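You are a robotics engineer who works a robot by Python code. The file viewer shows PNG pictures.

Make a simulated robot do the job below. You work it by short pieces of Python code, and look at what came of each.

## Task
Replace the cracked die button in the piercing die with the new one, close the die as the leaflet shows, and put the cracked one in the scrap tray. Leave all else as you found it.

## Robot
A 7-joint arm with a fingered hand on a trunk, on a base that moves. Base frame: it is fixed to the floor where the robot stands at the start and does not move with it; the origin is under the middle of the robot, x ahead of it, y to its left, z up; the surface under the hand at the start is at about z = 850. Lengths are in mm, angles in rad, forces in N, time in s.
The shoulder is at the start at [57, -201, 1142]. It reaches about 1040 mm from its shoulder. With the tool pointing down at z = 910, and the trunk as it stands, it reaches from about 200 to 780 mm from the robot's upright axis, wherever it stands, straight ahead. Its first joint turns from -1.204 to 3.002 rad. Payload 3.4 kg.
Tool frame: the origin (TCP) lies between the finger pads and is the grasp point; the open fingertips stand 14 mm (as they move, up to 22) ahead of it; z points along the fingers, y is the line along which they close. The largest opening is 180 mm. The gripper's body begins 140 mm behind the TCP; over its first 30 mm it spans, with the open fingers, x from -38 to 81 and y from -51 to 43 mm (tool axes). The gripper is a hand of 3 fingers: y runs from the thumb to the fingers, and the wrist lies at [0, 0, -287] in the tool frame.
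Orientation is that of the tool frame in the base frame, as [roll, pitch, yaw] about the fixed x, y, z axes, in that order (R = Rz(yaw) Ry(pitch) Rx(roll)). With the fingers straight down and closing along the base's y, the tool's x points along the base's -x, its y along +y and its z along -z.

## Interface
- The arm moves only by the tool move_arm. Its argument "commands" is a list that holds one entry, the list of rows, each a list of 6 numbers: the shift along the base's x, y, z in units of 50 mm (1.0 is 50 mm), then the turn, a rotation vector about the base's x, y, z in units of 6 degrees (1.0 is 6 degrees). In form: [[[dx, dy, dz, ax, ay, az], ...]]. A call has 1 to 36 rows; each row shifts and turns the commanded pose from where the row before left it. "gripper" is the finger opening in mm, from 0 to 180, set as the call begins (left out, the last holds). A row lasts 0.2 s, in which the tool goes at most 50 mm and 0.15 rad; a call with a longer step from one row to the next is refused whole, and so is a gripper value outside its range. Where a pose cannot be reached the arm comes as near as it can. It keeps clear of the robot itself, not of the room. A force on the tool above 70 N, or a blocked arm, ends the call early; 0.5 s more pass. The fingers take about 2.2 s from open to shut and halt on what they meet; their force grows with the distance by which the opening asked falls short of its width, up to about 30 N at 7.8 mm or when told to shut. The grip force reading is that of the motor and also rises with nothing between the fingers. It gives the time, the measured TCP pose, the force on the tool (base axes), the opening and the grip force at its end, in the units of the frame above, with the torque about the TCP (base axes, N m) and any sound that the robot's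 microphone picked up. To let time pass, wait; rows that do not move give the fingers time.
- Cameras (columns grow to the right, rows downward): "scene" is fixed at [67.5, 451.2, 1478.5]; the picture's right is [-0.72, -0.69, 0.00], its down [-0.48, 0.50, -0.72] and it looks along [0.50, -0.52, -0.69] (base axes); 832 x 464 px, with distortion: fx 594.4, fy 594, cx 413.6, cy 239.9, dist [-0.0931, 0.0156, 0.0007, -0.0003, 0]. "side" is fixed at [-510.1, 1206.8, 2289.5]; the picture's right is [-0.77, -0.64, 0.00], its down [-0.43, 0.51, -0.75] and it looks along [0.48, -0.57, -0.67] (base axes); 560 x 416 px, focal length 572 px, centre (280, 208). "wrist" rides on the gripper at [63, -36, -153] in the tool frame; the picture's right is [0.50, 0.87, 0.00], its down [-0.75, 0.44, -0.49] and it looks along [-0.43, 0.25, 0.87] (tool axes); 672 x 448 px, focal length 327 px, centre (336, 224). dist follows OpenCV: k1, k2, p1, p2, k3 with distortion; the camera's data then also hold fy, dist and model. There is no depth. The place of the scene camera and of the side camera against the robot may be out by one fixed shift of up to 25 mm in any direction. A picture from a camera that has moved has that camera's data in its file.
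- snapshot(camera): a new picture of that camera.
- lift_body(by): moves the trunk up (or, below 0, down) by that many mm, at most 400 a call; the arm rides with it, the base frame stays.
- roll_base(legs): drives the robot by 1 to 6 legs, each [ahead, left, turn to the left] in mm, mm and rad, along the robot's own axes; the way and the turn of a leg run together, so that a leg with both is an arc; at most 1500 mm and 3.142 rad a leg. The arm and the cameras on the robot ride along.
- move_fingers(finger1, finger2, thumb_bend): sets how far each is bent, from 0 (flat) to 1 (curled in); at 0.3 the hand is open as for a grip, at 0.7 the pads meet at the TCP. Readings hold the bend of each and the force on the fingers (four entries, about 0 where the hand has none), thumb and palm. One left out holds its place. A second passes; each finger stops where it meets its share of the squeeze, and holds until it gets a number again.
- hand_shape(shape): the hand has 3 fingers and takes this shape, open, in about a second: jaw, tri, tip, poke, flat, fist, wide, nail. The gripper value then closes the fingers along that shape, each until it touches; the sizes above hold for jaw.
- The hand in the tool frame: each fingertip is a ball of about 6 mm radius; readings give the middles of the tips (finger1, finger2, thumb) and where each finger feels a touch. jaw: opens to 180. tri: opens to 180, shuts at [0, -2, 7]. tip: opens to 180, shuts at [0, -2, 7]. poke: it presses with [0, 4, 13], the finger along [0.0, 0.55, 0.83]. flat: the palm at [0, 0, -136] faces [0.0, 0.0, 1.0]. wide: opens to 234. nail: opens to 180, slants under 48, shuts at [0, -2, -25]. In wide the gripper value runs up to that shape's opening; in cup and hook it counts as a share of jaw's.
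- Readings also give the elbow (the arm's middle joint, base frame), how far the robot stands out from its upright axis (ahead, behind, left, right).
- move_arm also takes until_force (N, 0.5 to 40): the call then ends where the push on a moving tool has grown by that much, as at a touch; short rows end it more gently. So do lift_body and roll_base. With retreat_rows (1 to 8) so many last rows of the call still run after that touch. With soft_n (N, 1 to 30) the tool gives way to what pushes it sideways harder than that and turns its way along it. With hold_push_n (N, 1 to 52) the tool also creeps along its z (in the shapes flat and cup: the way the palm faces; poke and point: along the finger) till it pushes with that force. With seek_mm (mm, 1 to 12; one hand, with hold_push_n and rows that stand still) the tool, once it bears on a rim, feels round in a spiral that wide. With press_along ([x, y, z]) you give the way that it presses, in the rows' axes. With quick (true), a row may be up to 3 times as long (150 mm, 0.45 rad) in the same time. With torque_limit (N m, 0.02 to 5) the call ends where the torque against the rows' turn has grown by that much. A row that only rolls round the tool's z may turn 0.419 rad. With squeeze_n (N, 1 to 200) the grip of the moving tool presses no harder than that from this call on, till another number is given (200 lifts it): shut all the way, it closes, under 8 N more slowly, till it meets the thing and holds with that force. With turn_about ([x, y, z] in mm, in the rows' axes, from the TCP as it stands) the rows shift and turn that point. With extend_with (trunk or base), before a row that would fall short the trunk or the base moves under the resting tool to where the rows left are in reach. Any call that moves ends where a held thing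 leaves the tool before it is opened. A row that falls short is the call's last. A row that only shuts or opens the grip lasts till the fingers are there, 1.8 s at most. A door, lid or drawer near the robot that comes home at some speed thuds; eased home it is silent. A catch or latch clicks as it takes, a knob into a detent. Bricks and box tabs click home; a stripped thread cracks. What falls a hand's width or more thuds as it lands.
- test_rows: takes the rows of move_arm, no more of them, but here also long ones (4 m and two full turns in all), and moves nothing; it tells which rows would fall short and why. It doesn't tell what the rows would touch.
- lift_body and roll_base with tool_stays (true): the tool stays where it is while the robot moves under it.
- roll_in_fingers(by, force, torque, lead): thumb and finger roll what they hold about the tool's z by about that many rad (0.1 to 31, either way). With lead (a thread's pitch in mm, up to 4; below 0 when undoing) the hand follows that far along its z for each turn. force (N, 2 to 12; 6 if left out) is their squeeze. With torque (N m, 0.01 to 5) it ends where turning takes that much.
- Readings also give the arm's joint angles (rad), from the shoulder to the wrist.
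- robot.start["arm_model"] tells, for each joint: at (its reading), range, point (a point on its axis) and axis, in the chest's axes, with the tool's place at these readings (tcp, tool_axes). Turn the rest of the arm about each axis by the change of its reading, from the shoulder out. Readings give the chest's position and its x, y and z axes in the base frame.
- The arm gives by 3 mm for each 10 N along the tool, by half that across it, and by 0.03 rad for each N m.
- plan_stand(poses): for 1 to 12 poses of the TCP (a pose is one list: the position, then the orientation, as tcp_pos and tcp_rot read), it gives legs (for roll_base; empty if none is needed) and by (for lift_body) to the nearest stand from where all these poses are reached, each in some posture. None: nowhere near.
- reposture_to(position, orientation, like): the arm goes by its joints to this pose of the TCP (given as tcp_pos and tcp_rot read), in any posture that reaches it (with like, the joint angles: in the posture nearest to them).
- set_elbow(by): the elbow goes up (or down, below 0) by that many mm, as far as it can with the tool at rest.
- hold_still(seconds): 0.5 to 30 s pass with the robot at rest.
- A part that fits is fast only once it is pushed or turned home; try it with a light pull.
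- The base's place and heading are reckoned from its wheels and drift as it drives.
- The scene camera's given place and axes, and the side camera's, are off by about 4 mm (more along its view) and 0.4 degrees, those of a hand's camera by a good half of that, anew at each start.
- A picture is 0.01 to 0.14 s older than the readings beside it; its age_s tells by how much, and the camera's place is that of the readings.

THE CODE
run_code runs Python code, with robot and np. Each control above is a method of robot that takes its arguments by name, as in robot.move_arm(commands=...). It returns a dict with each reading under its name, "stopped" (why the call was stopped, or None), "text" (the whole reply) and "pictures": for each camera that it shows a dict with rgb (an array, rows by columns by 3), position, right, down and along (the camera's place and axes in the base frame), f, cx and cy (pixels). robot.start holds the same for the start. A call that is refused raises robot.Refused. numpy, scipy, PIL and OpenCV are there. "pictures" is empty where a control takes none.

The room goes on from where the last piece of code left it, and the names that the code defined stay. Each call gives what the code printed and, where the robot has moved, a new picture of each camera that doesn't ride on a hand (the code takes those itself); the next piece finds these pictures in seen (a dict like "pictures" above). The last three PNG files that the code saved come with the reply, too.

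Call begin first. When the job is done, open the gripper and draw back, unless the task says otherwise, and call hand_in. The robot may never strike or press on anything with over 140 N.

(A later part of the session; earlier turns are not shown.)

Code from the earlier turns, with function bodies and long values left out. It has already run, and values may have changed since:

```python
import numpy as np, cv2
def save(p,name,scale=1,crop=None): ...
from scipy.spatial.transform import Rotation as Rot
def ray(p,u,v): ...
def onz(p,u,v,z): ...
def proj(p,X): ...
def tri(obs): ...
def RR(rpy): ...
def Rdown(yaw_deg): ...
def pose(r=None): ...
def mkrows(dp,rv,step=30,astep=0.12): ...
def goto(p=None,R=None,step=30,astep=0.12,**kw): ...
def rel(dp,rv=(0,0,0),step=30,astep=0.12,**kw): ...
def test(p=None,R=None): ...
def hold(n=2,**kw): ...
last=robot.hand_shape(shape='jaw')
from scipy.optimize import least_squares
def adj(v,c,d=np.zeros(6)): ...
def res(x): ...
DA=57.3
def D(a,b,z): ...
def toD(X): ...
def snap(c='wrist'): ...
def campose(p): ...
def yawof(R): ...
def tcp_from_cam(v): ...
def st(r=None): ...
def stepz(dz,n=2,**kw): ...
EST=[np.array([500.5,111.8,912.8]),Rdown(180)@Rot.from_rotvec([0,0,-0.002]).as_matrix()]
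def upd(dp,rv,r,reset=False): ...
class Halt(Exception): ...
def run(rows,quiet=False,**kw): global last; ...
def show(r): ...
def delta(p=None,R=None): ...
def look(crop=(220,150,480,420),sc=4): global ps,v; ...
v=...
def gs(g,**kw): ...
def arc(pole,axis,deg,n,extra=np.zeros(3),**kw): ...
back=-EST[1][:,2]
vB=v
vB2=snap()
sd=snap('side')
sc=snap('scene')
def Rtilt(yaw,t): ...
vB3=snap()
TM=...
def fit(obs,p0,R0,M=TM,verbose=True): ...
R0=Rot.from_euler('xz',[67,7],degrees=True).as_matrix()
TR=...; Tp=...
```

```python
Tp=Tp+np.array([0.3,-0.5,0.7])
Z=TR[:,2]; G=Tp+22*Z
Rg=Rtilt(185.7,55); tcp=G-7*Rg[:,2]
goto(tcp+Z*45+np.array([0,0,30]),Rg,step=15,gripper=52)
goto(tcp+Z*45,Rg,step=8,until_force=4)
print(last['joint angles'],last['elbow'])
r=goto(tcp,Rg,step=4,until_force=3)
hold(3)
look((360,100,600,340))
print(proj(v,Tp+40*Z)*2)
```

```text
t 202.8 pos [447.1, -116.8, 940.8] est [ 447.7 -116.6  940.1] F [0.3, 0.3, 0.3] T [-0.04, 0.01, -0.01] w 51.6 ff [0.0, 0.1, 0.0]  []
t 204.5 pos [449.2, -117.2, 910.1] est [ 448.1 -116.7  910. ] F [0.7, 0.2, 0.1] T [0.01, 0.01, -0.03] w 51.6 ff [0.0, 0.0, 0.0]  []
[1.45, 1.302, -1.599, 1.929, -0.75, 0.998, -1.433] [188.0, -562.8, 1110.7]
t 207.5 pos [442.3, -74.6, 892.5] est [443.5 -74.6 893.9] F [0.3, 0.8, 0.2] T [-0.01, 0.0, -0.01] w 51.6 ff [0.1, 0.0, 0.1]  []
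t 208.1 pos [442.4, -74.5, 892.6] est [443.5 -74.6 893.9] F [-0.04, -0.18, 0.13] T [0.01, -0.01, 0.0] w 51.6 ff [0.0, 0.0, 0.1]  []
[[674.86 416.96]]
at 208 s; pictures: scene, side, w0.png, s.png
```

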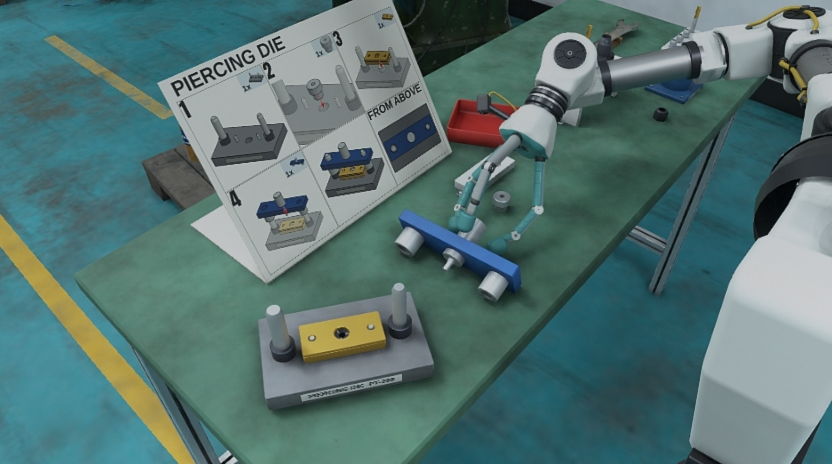

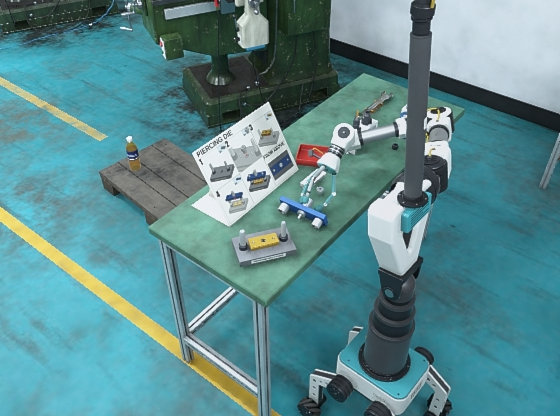

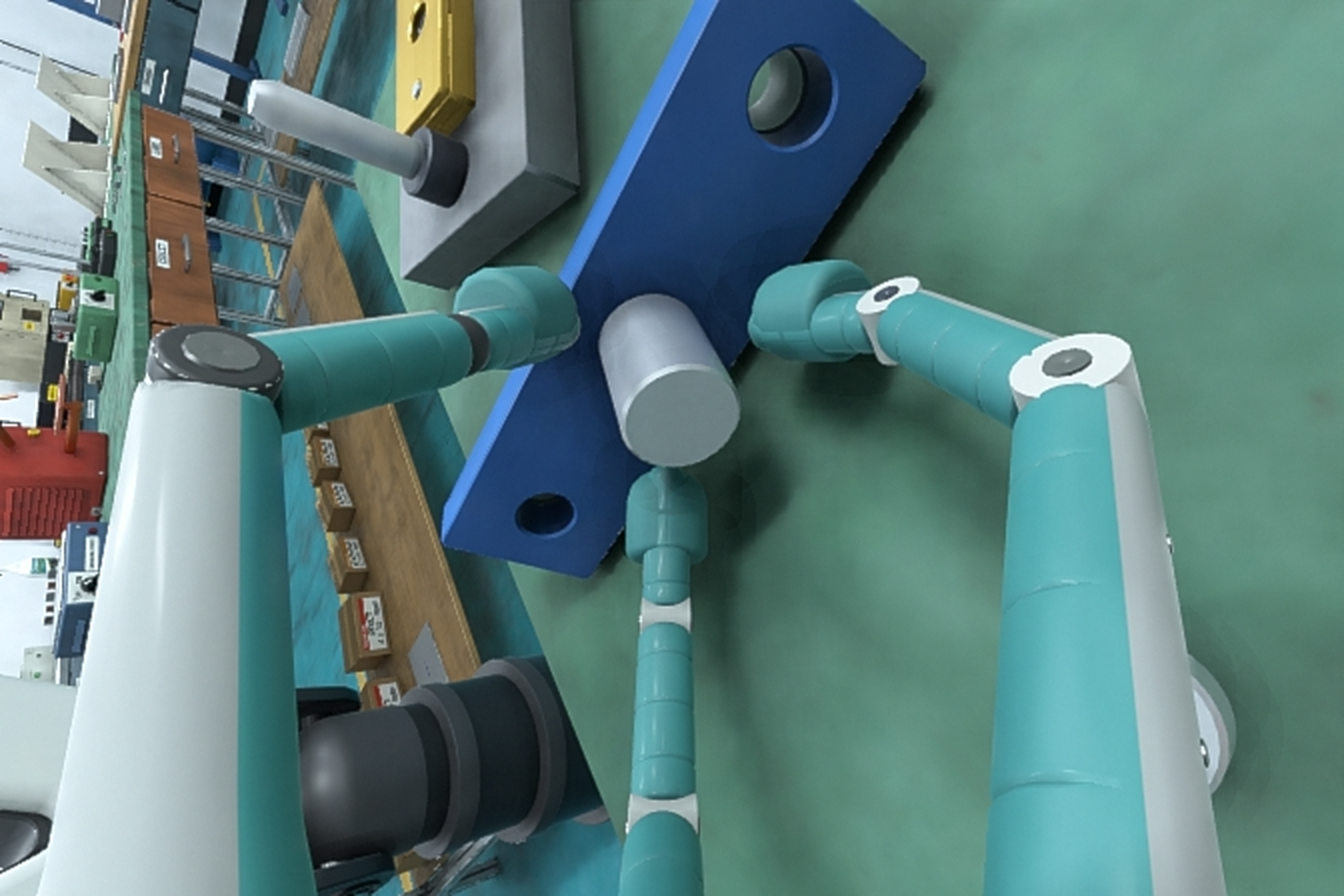

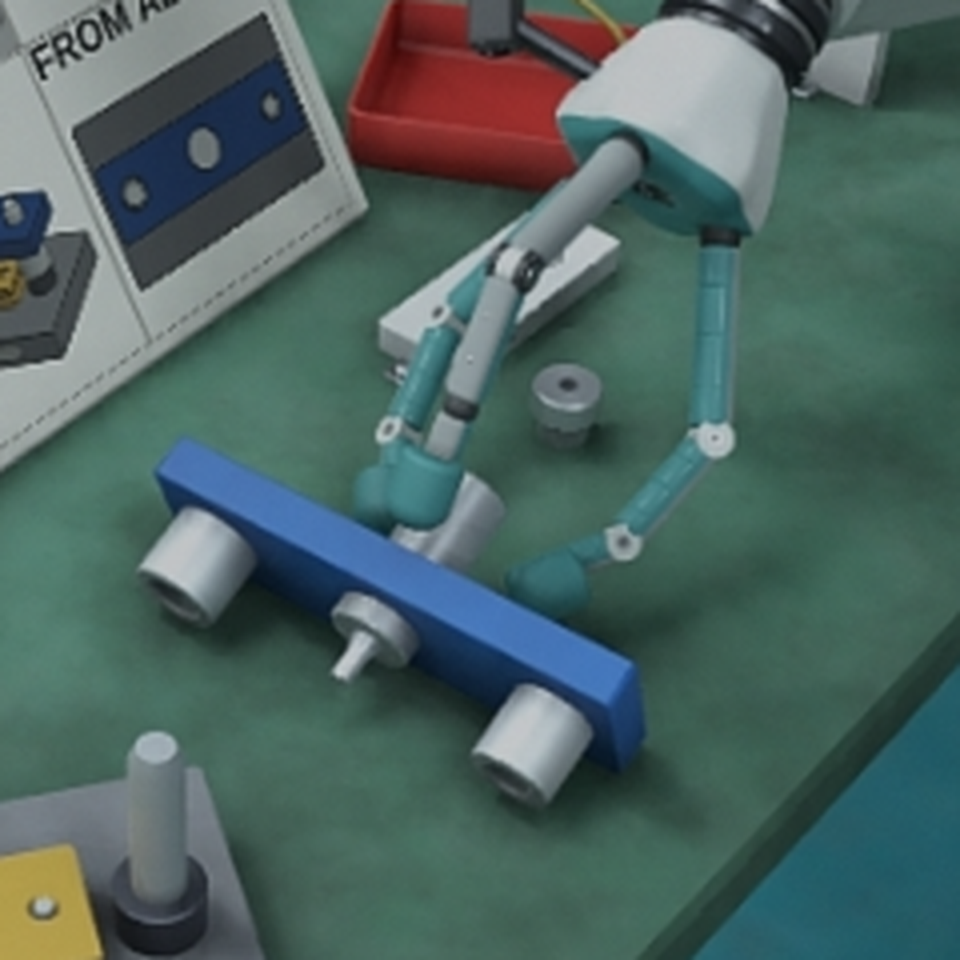

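```python
rel(EST[1]@np.array([0.5,0.7,0]))
for g in [36,30,26.8,23.6]:
    gs(g)
look((360,100,600,340))
```

```text
t 208.6 pos [443.3, -74.4, 892.3] est [443.9 -74.8 893.1] F [-0.3, 0.9, 0.2] T [-0.01, -0.02, 0.0] w 51.6 ff [0.0, 0.0, 0.1]  []
36 w 35.1 gf 0.0 ff [0.1, 0.0, 0.0] F [-0.04, -0.34, 0.59] [[20.7, 11.8, 6.7], [-21.2, 12.3, 7.2], [0.6, -23.6, 8.6]] None
30 w 31.3 gf 5.6 ff [2.7, 3.6, 3.5] F [-1.52, 0.82, -0.05] [[16.3, 9.9, 6.9], [-16.8, 10.6, 7.3], [-0.4, -19.8, 6.3]] [[12.9, 6.3, 6.9], [-13.1, 7.1, 4.9], [-0.5, -16.5, 7.5]]
26.8 w 31.6 gf 18.4 ff [13.7, 14.9, 15.4] F [-0.71, 1.71, -0.06] [[15.4, 9.0, 5.9], [-15.7, 9.2, 5.7], [-0.4, -18.9, 4.5]] [[12.7, 6.6, 4.9], [-13.5, 7.9, 6.3], [-0.2, -16.1, 5.9]]
23.6 w 31.9 gf 30.1 ff [24.5, 26.4, 27.9] F [0.14, 2.07, 0.06] [[14.8, 9.4, 5.3], [-16.3, 10.3, 5.7], [-0.1, -18.4, 5.6]] [[11.7, 8.3, 4.9], [-14.1, 8.2, 4.6], [-1.2, -15.5, 7.0]]
at 217 s; pictures: scene, side, w0.png, s.png
```

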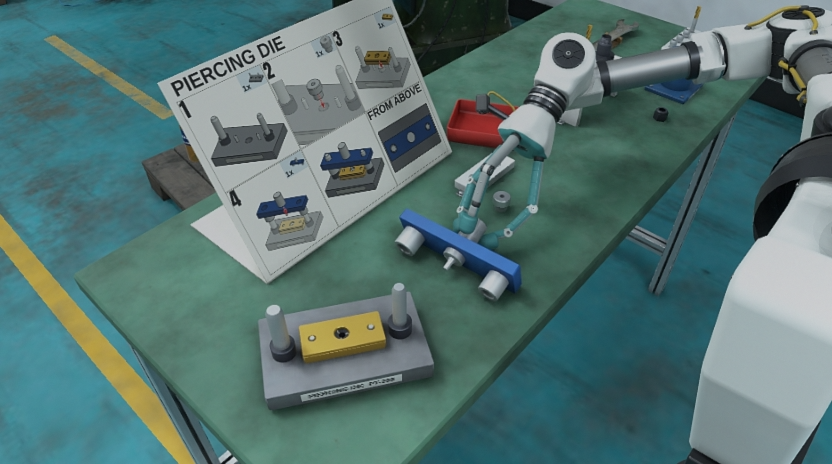

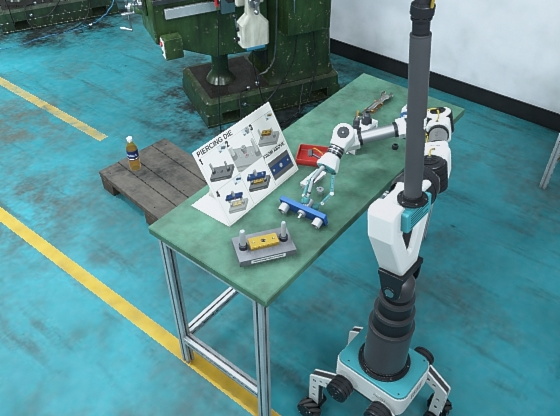

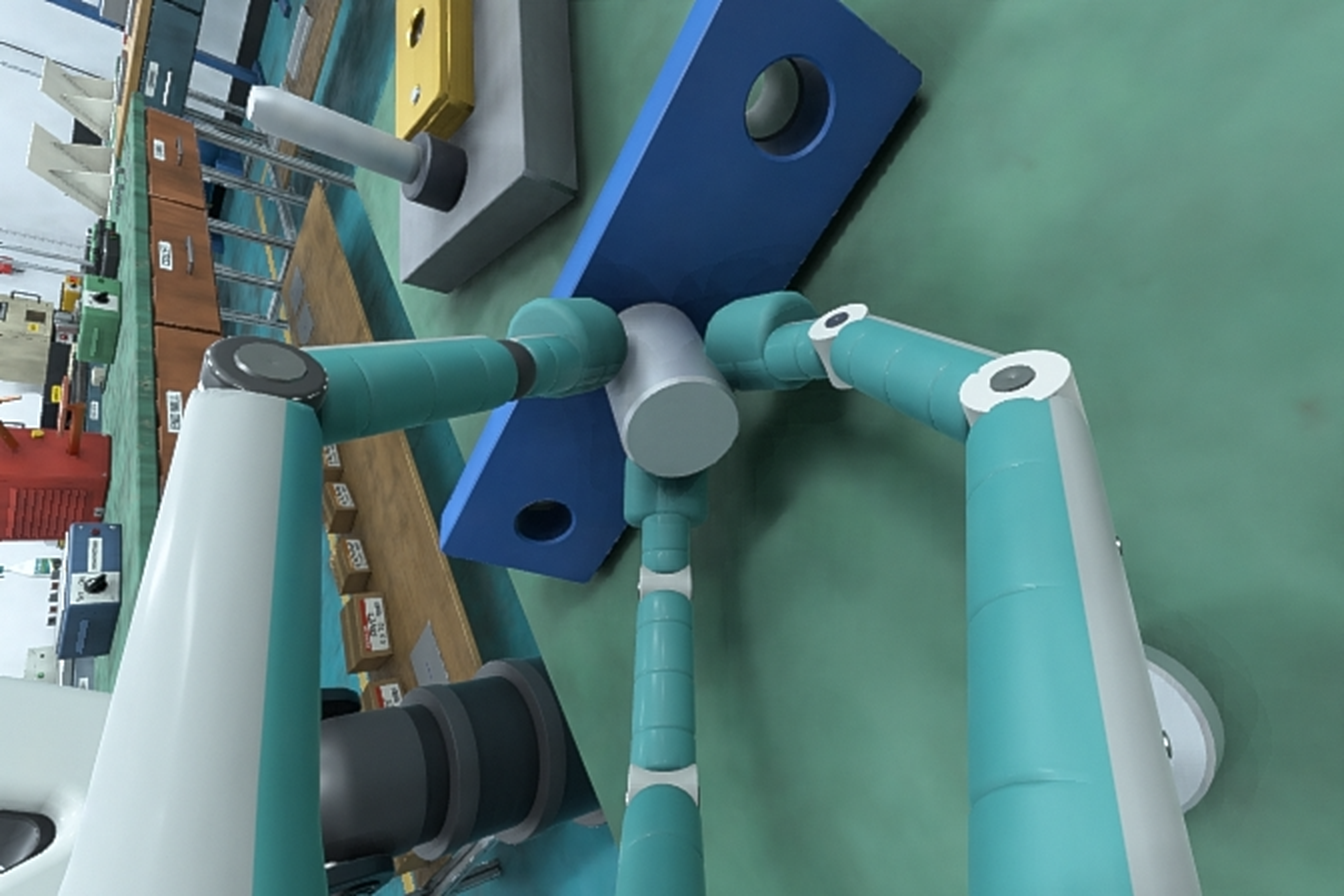

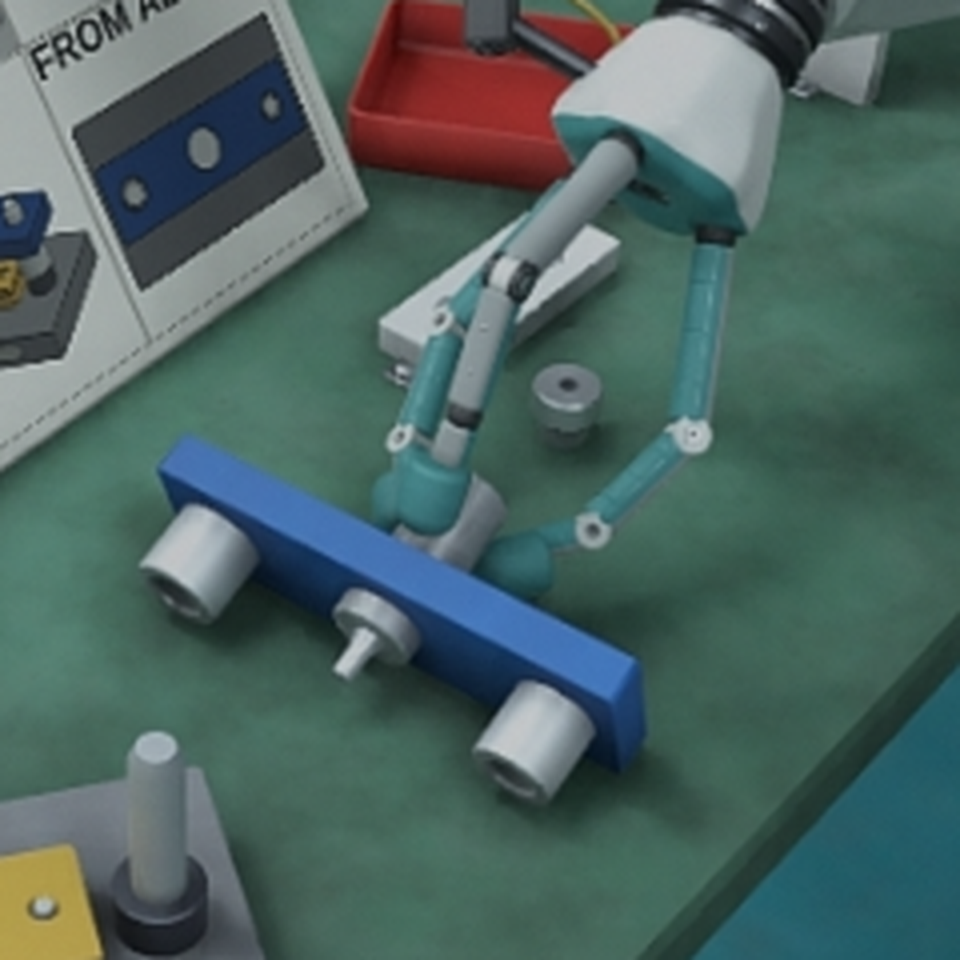

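```python
gs(26.8)
Xa=np.array([0.9955,0.095,0]); pole=np.array([437.5,-11.5,850.3])
for i in range(2):
    arc(pole,-Xa,12,8,extra=[0,0,-0.3]); hold(3,quiet=True); show(last); print(last['fingertips'])
look((360,100,600,340))
```

```text
26.8 w 31.4 gf 18.2 ff [14.1, 15.7, 15.9] F [-0.19, 2.3, -0.09] [[14.8, 8.3, 5.9], [-16.2, 9.8, 5.1], [-0.5, -19.5, 5.1]] [[12.6, 6.2, 5.7], [-14.1, 7.1, 4.8], [-0.7, -15.8, 6.7]]
t 221.1 pos [444.3, -64.2, 905.1] est [443.2 -64.5 905.1] F [-0.5, 0.0, -2.3] T [0.06, 0.04, -0.03] w 31.4 ff [15.2, 16.9, 15.1]  []
t 221.9 pos [444.3, -64.1, 905.4] est [443.2 -64.5 905.1] F [-1.08, -0.02, -2.31] T [0.08, -0.01, 0.01] w 31.0 ff [13.7, 16.4, 14.0]  []
[[14.8, 8.3, 5.9], [-16.2, 9.8, 5.1], [-0.5, -19.5, 5.1]]
t 224.0 pos [442.2, -52.5, 916.0] est [442.1 -52.1 915. ] F [1.3, -0.4, -1.3] T [0.08, -0.03, 0.01] w 31.0 ff [12.9, 15.0, 14.2]  []
t 224.7 pos [442.1, -52.2, 916.2] est [442.1 -52.1 915. ] F [1.13, 0.36, -1.55] T [0.1, 0.0, -0.04] w 30.8 ff [13.0, 15.5, 14.2]  []
[[14.8, 8.3, 5.9], [-16.2, 9.8, 5.1], [0.4, -19.8, 6.3]]
at 225 s; pictures: scene, side, w0.png, s.png
```

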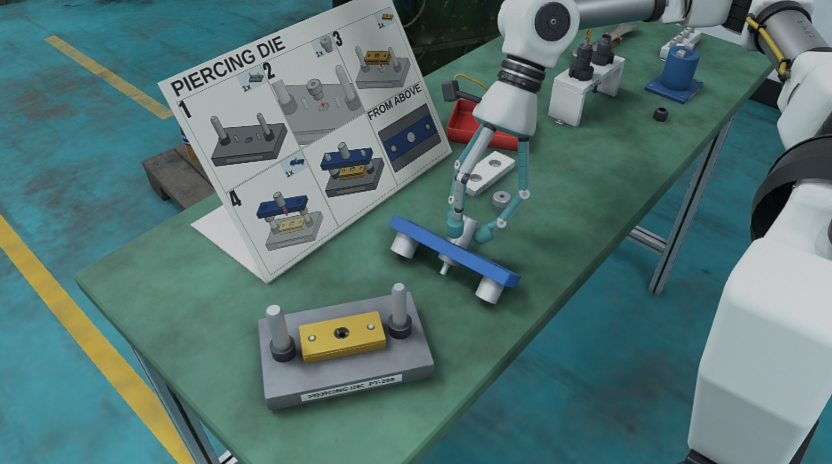

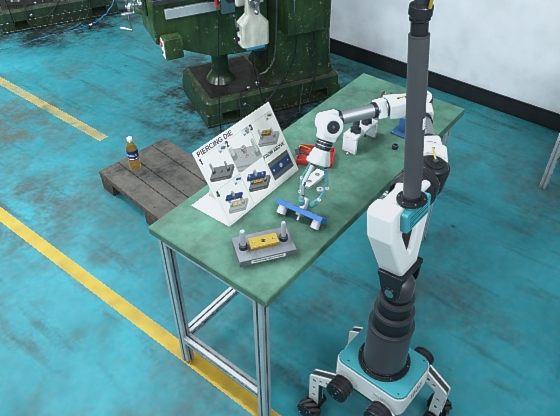

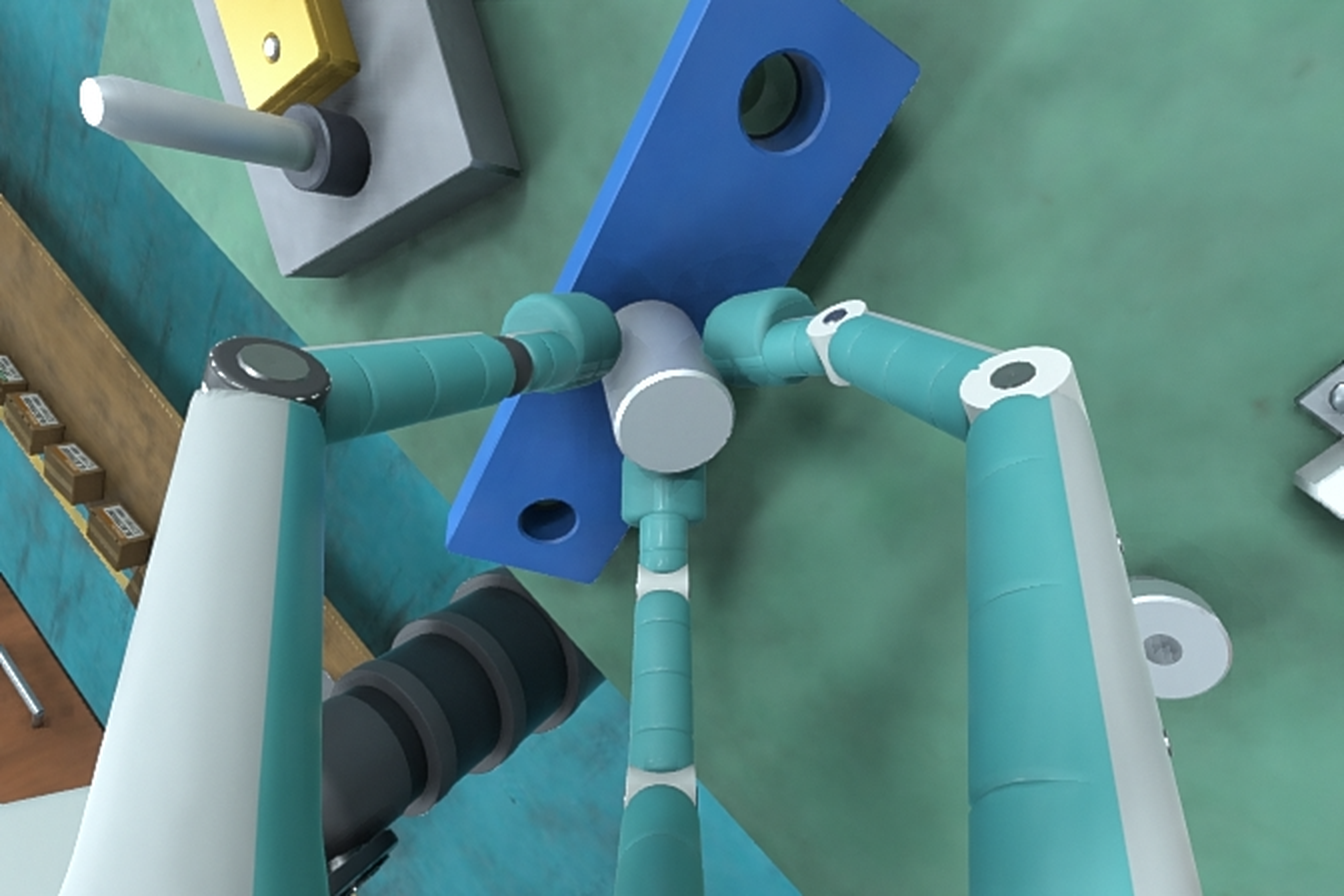

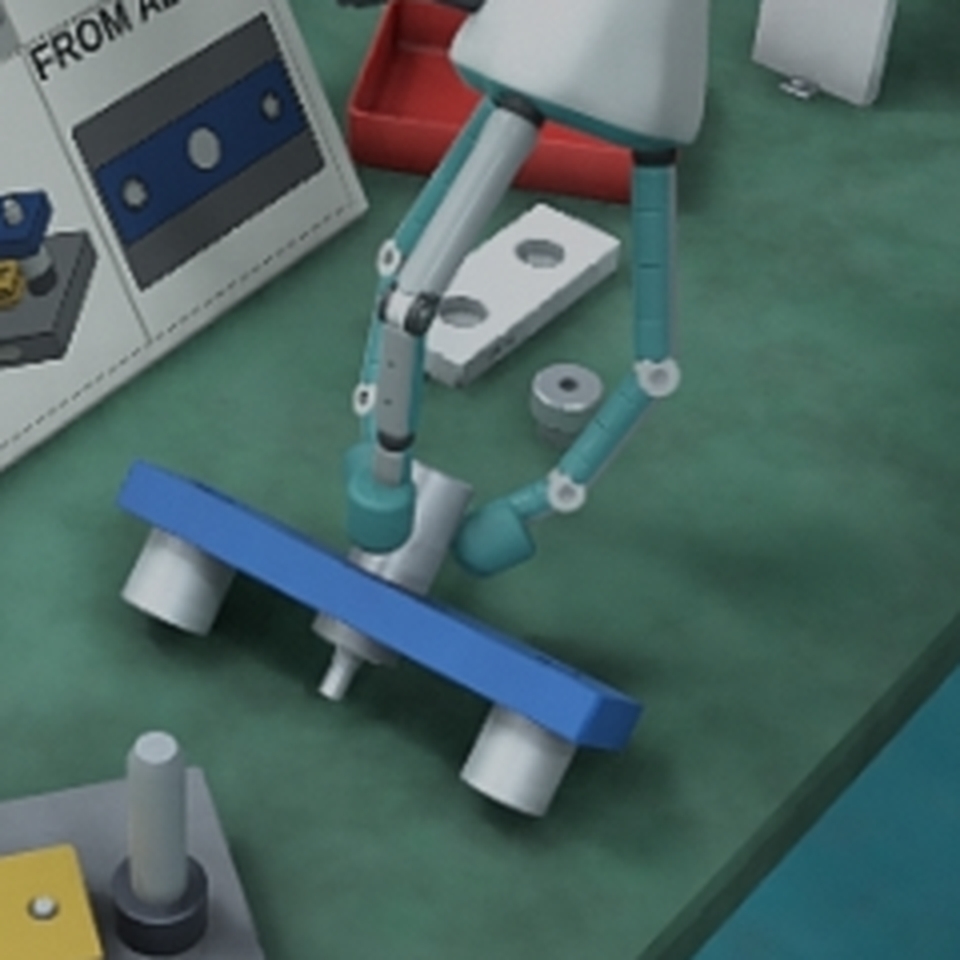

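```python
for i in range(3):
    arc(pole,-Xa,14,9,extra=[0,0,0]); hold(3,quiet=True); show(last); print(last['fingertips'])
look((330,100,570,340))
```

```text
t 227.2 pos [440.5, -36.2, 924.3] est [440.5 -35.5 923.2] F [2.4, 0.2, 2.0] T [0.13, -0.03, 0.0] w 32.0 ff [12.6, 14.9, 16.0]  []
t 228.5 pos [440.5, -36.0, 924.3] est [440.5 -35.5 923.2] F [2.35, 0.63, 1.03] T [0.13, -0.06, -0.05] w 32.3 ff [15.9, 19.0, 20.0]  []
[[14.7, 7.5, 5.2], [-16.4, 7.8, 5.0], [0.4, -19.8, 6.3]]
t 231.0 pos [439.2, -17.8, 927.4] est [438.8 -17.3 927. ] F [0.2, 2.1, 1.8] T [0.18, 0.0, -0.01] w 32.4 ff [16.3, 20.1, 21.8]  []
t 232.3 pos [439.2, -17.9, 927.5] est [438.8 -17.3 927. ] F [-0.41, 1.95, 1.91] T [0.09, 0.03, -0.04] w 32.3 ff [15.7, 20.0, 21.3]  []
[[14.7, 7.5, 5.2], [-16.4, 7.8, 5.0], [0.4, -19.8, 6.3]]
t 234.8 pos [436.9, 1.6, 927.0] est [437.    1.4 926.3] F [0.9, 3.2, 0.5] T [0.09, -0.07, -0.02] w 32.6 ff [15.3, 19.8, 21.0]  []
t 236.1 pos [436.8, 1.4, 926.9] est [437.    1.4 926.3] F [0.16, 2.39, 0.78] T [0.07, -0.05, 0.01] w 32.3 ff [14.5, 18.9, 19.9]  []
[[15.7, 6.3, 4.7], [-16.4, 7.8, 5.0], [0.4, -19.8, 6.3]]
at 236 s; pictures: scene, side, w0.png, s.png
```

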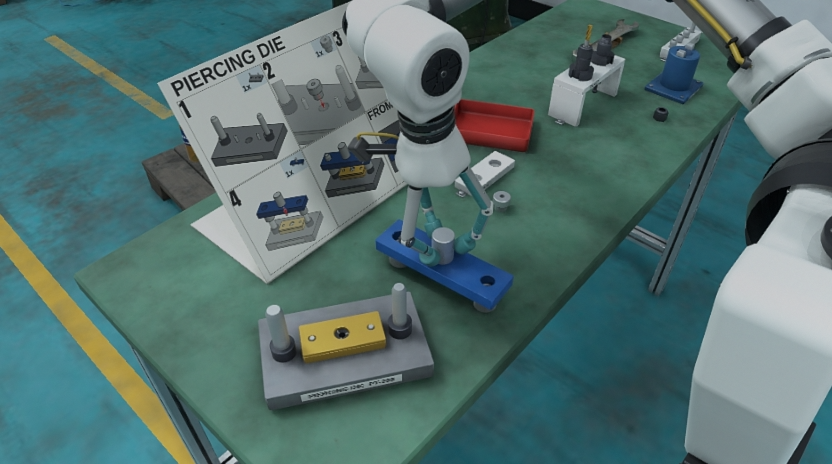

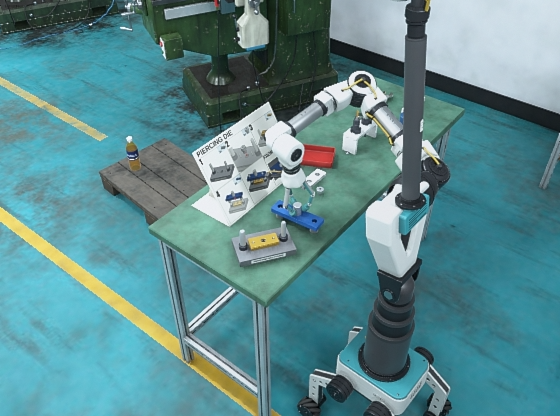

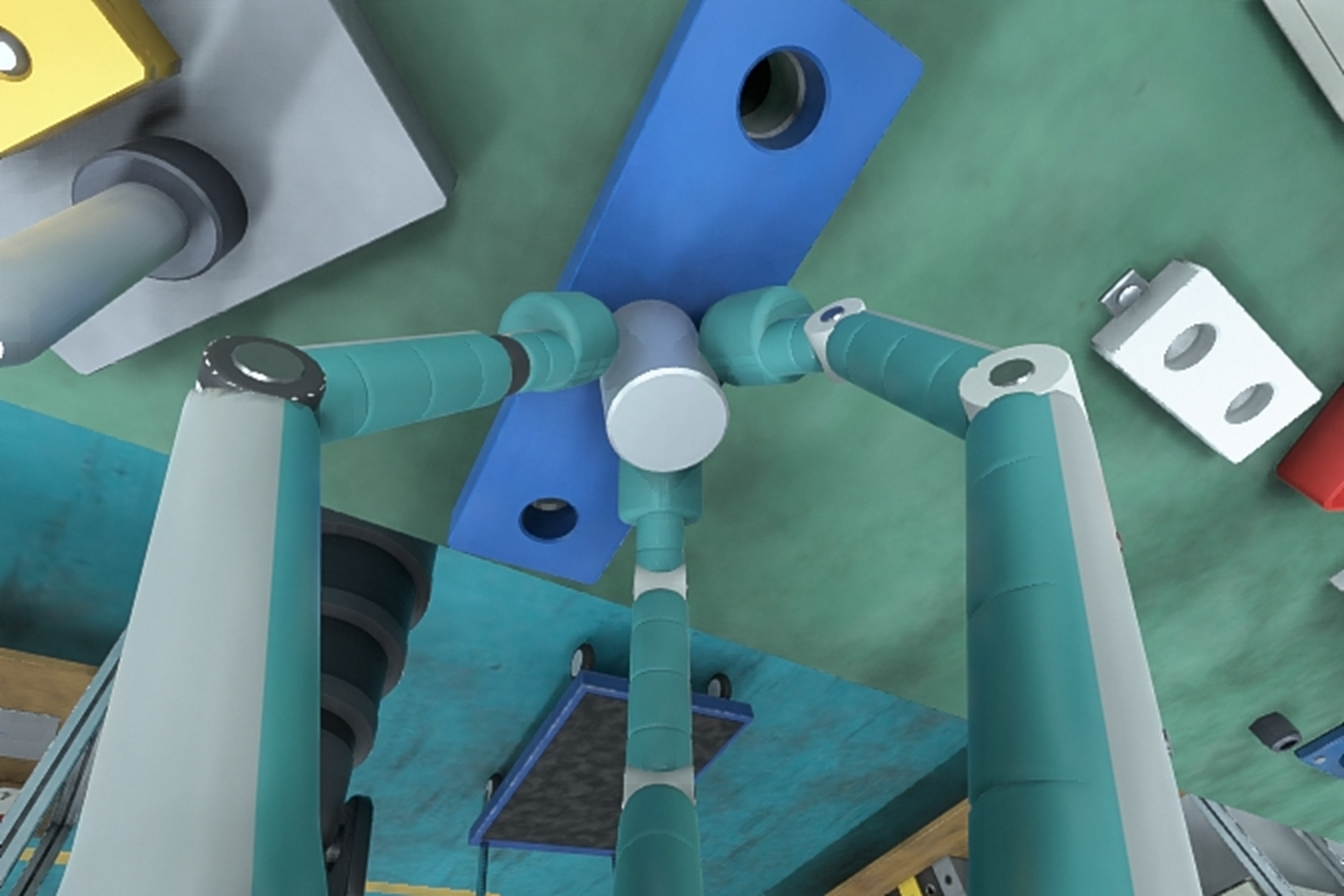

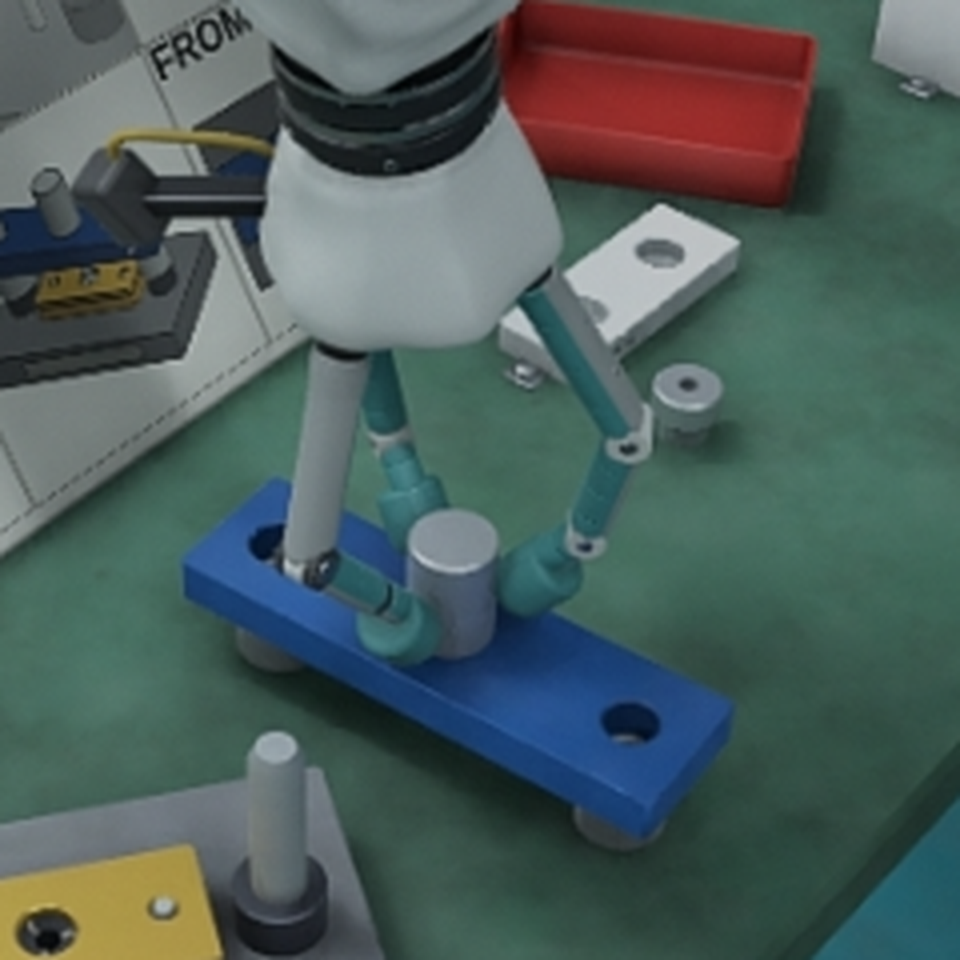

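```python
gs(30); gs(37)
pA=snap()
gs(56)
rel(-EST[1][:,2]*50,step=8)
goto([437,20,1020],Rdown(185.5)); hold(2,quiet=True)
look((300,130,560,400))
save(pA,'a.png',1.5)
```

```text
30 w 32.2 gf 9.3 ff [4.1, 7.4, 8.4] F [0.37, 2.06, 1.97] [[16.1, 7.6, 6.3], [-16.8, 7.6, 5.7], [0.2, -21.0, 5.8]] [[12.4, 6.3, 4.9], [-13.5, 5.5, 5.6], [-0.8, -17.2, 7.8]]
37 w 39.0 gf 0.0 ff [0.0, 0.0, 0.0] F [0.08, 0.2, 0.07] [[20.9, 11.9, 6.7], [-21.1, 11.5, 7.0], [0.5, -25.2, 6.2]] None
56 w 55.2 gf 0.0 ff [0.0, 0.0, 0.0] F [-0.15, 0.05, -0.08] [[29.9, 17.0, 7.4], [-29.6, 16.4, 8.2], [0.7, -34.0, 6.6]] None
t 243.4 pos [436.3, 9.7, 973.6] est [436.3  10.5 975.1] F [0.5, 0.3, -0.4] T [0.0, -0.01, -0.06] w 55.2 ff [0.0, 0.0, 0.0]  []
t 244.4 pos [437.5, 19.0, 1018.8] est [ 437.1   19.8 1019.8] F [-0.4, -0.2, 0.4] T [-0.04, 0.05, -0.01] w 55.2 ff [0.0, 0.0, 0.1]  []
at 245 s; pictures: scene, side, w0.png, s.png, a.png
```

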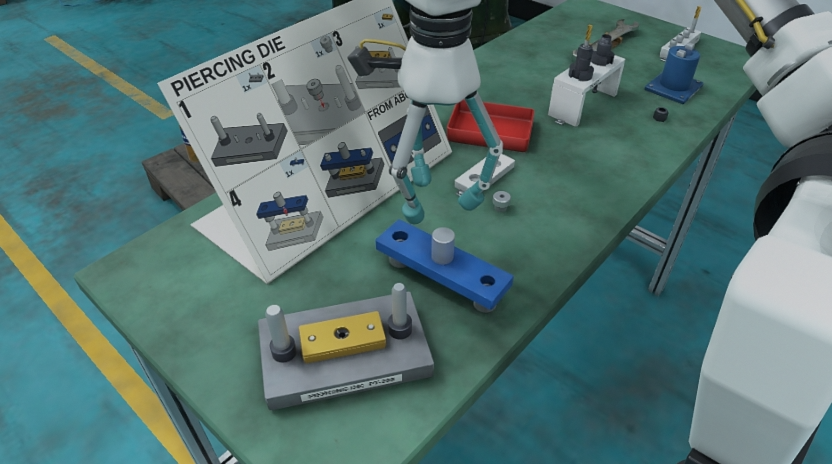

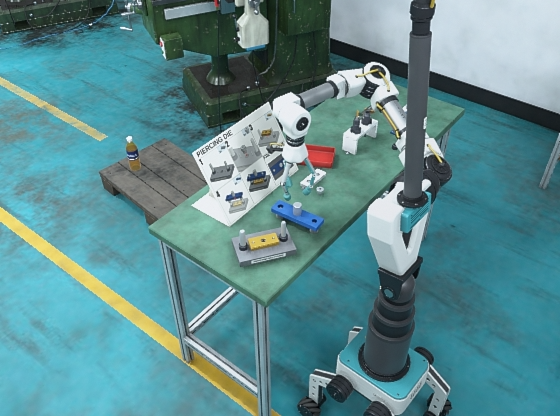

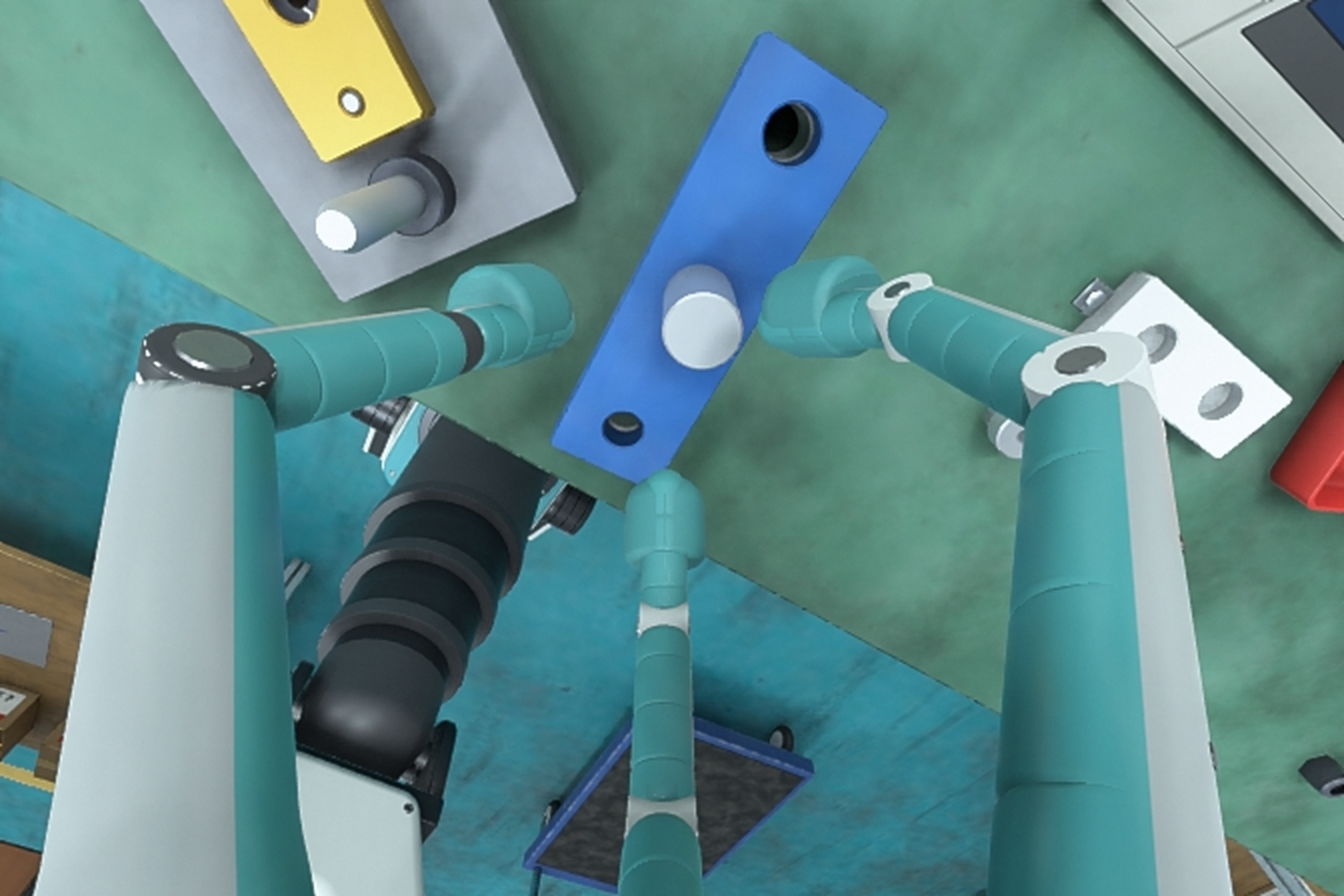

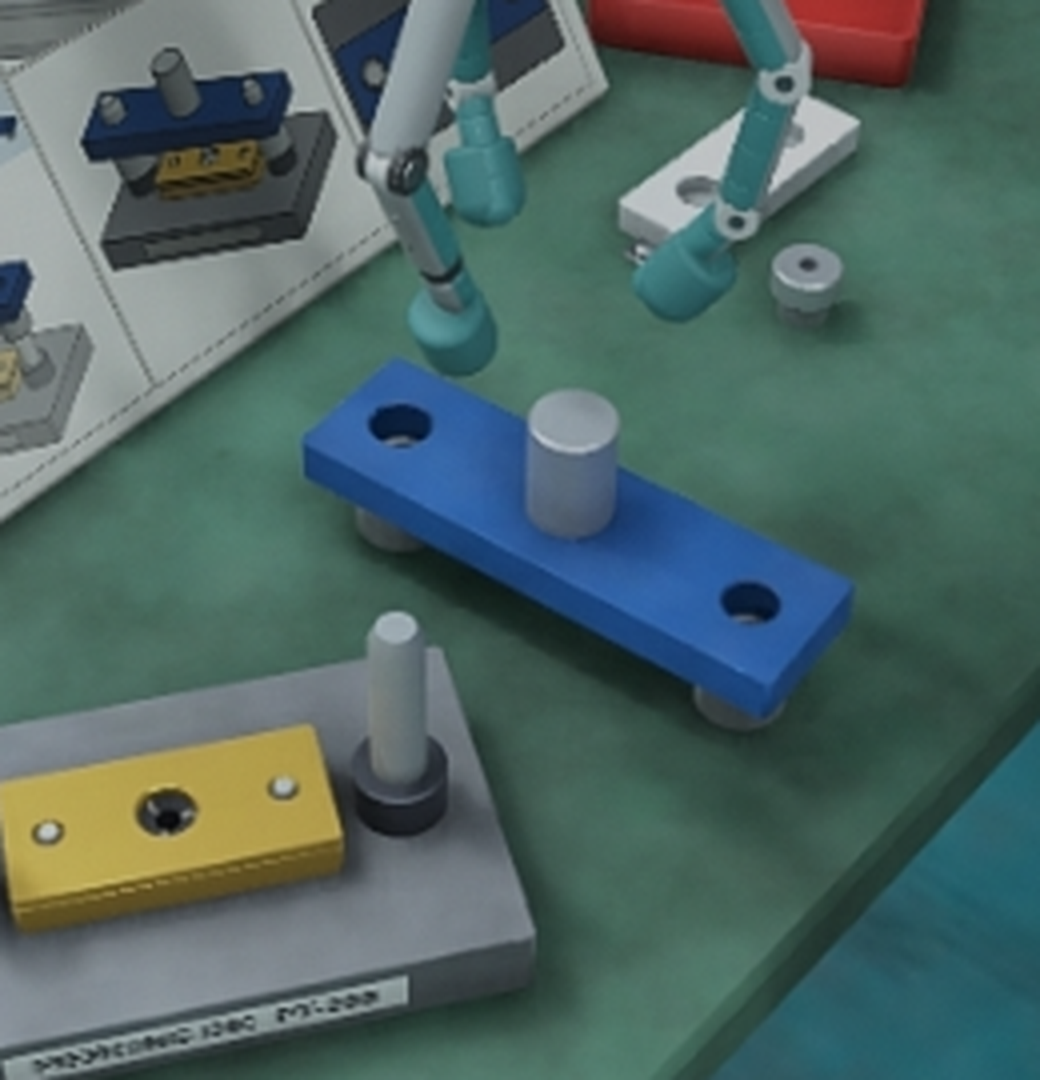

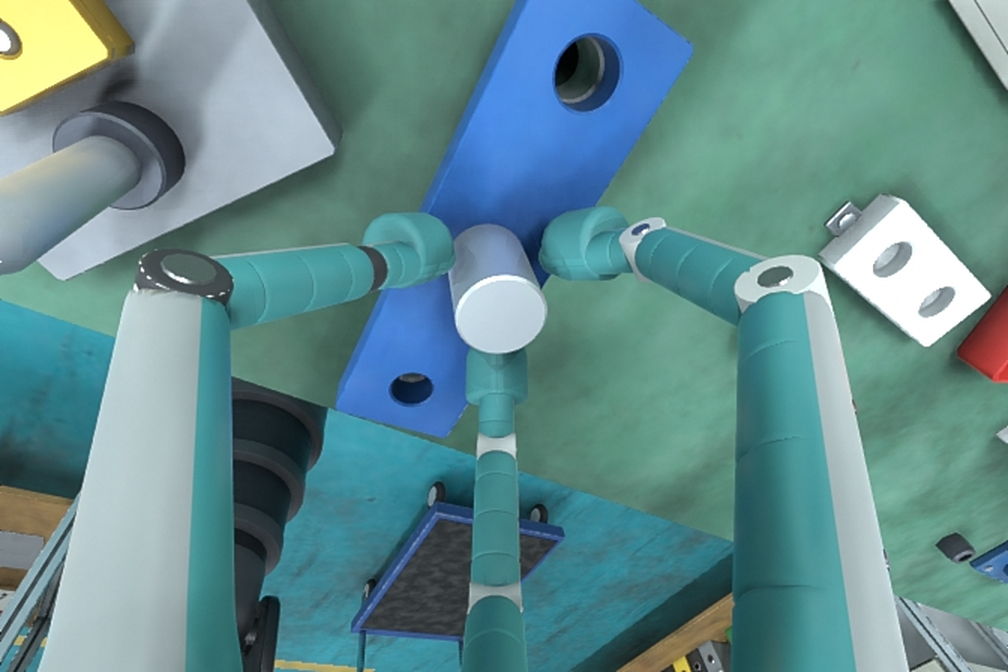

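```python
vTop=v
goto(D(0,-9.5,1010),Rdown(120),gripper=82)
goto(D(0,-9.5,1000),Rdown(DA))
goto(D(0,-9.5,925),step=12,until_force=4); hold(2)
look((220,170,460,430))
vS0=v
print(proj(v,[D(36.5,0,893),D(-36.5,0,893),D(0,0,892),D(50,22.5,892),D(50,-22.5,892),D(-50,22.5,892),D(-50,-22.5,892)])*2)
```

```text
t 247.5 pos [428.6, 186.8, 1011.9] est [ 430.1  186.3 1010.4] F [0.1, 0.4, -0.3] T [0.01, -0.01, -0.01] w 81.8 ff [0.1, 0.1, 0.0]  []
t 250.1 pos [429.2, 185.4, 1001.5] est [ 430.2  186.  1000.3] F [-0.5, -0.1, -0.3] T [0.0, -0.02, -0.03] w 81.8 ff [0.0, 0.0, 0.0]  []
t 253.5 pos [428.2, 184.6, 927.5] est [430.  185.8 925.5] F [0.6, 0.9, -0.1] T [-0.01, 0.01, 0.0] w 81.8 ff [0.0, 0.0, 0.0]  []
t 254.0 pos [428.2, 184.5, 927.2] est [430.  185.8 925.5] F [0.08, 0.0, -0.49] T [0.03, 0.01, -0.01] w 81.8 ff [0.0, 0.1, 0.0]  []
[[578.35 430.51]
 [694.52 226.73]
 [631.98 335.58]
 [497.76 430.56]
 [620.98 488.45]
 [646.47 134.16]
 [789.56 224.06]]
at 254 s; pictures: scene, side, w0.png, s.png
```

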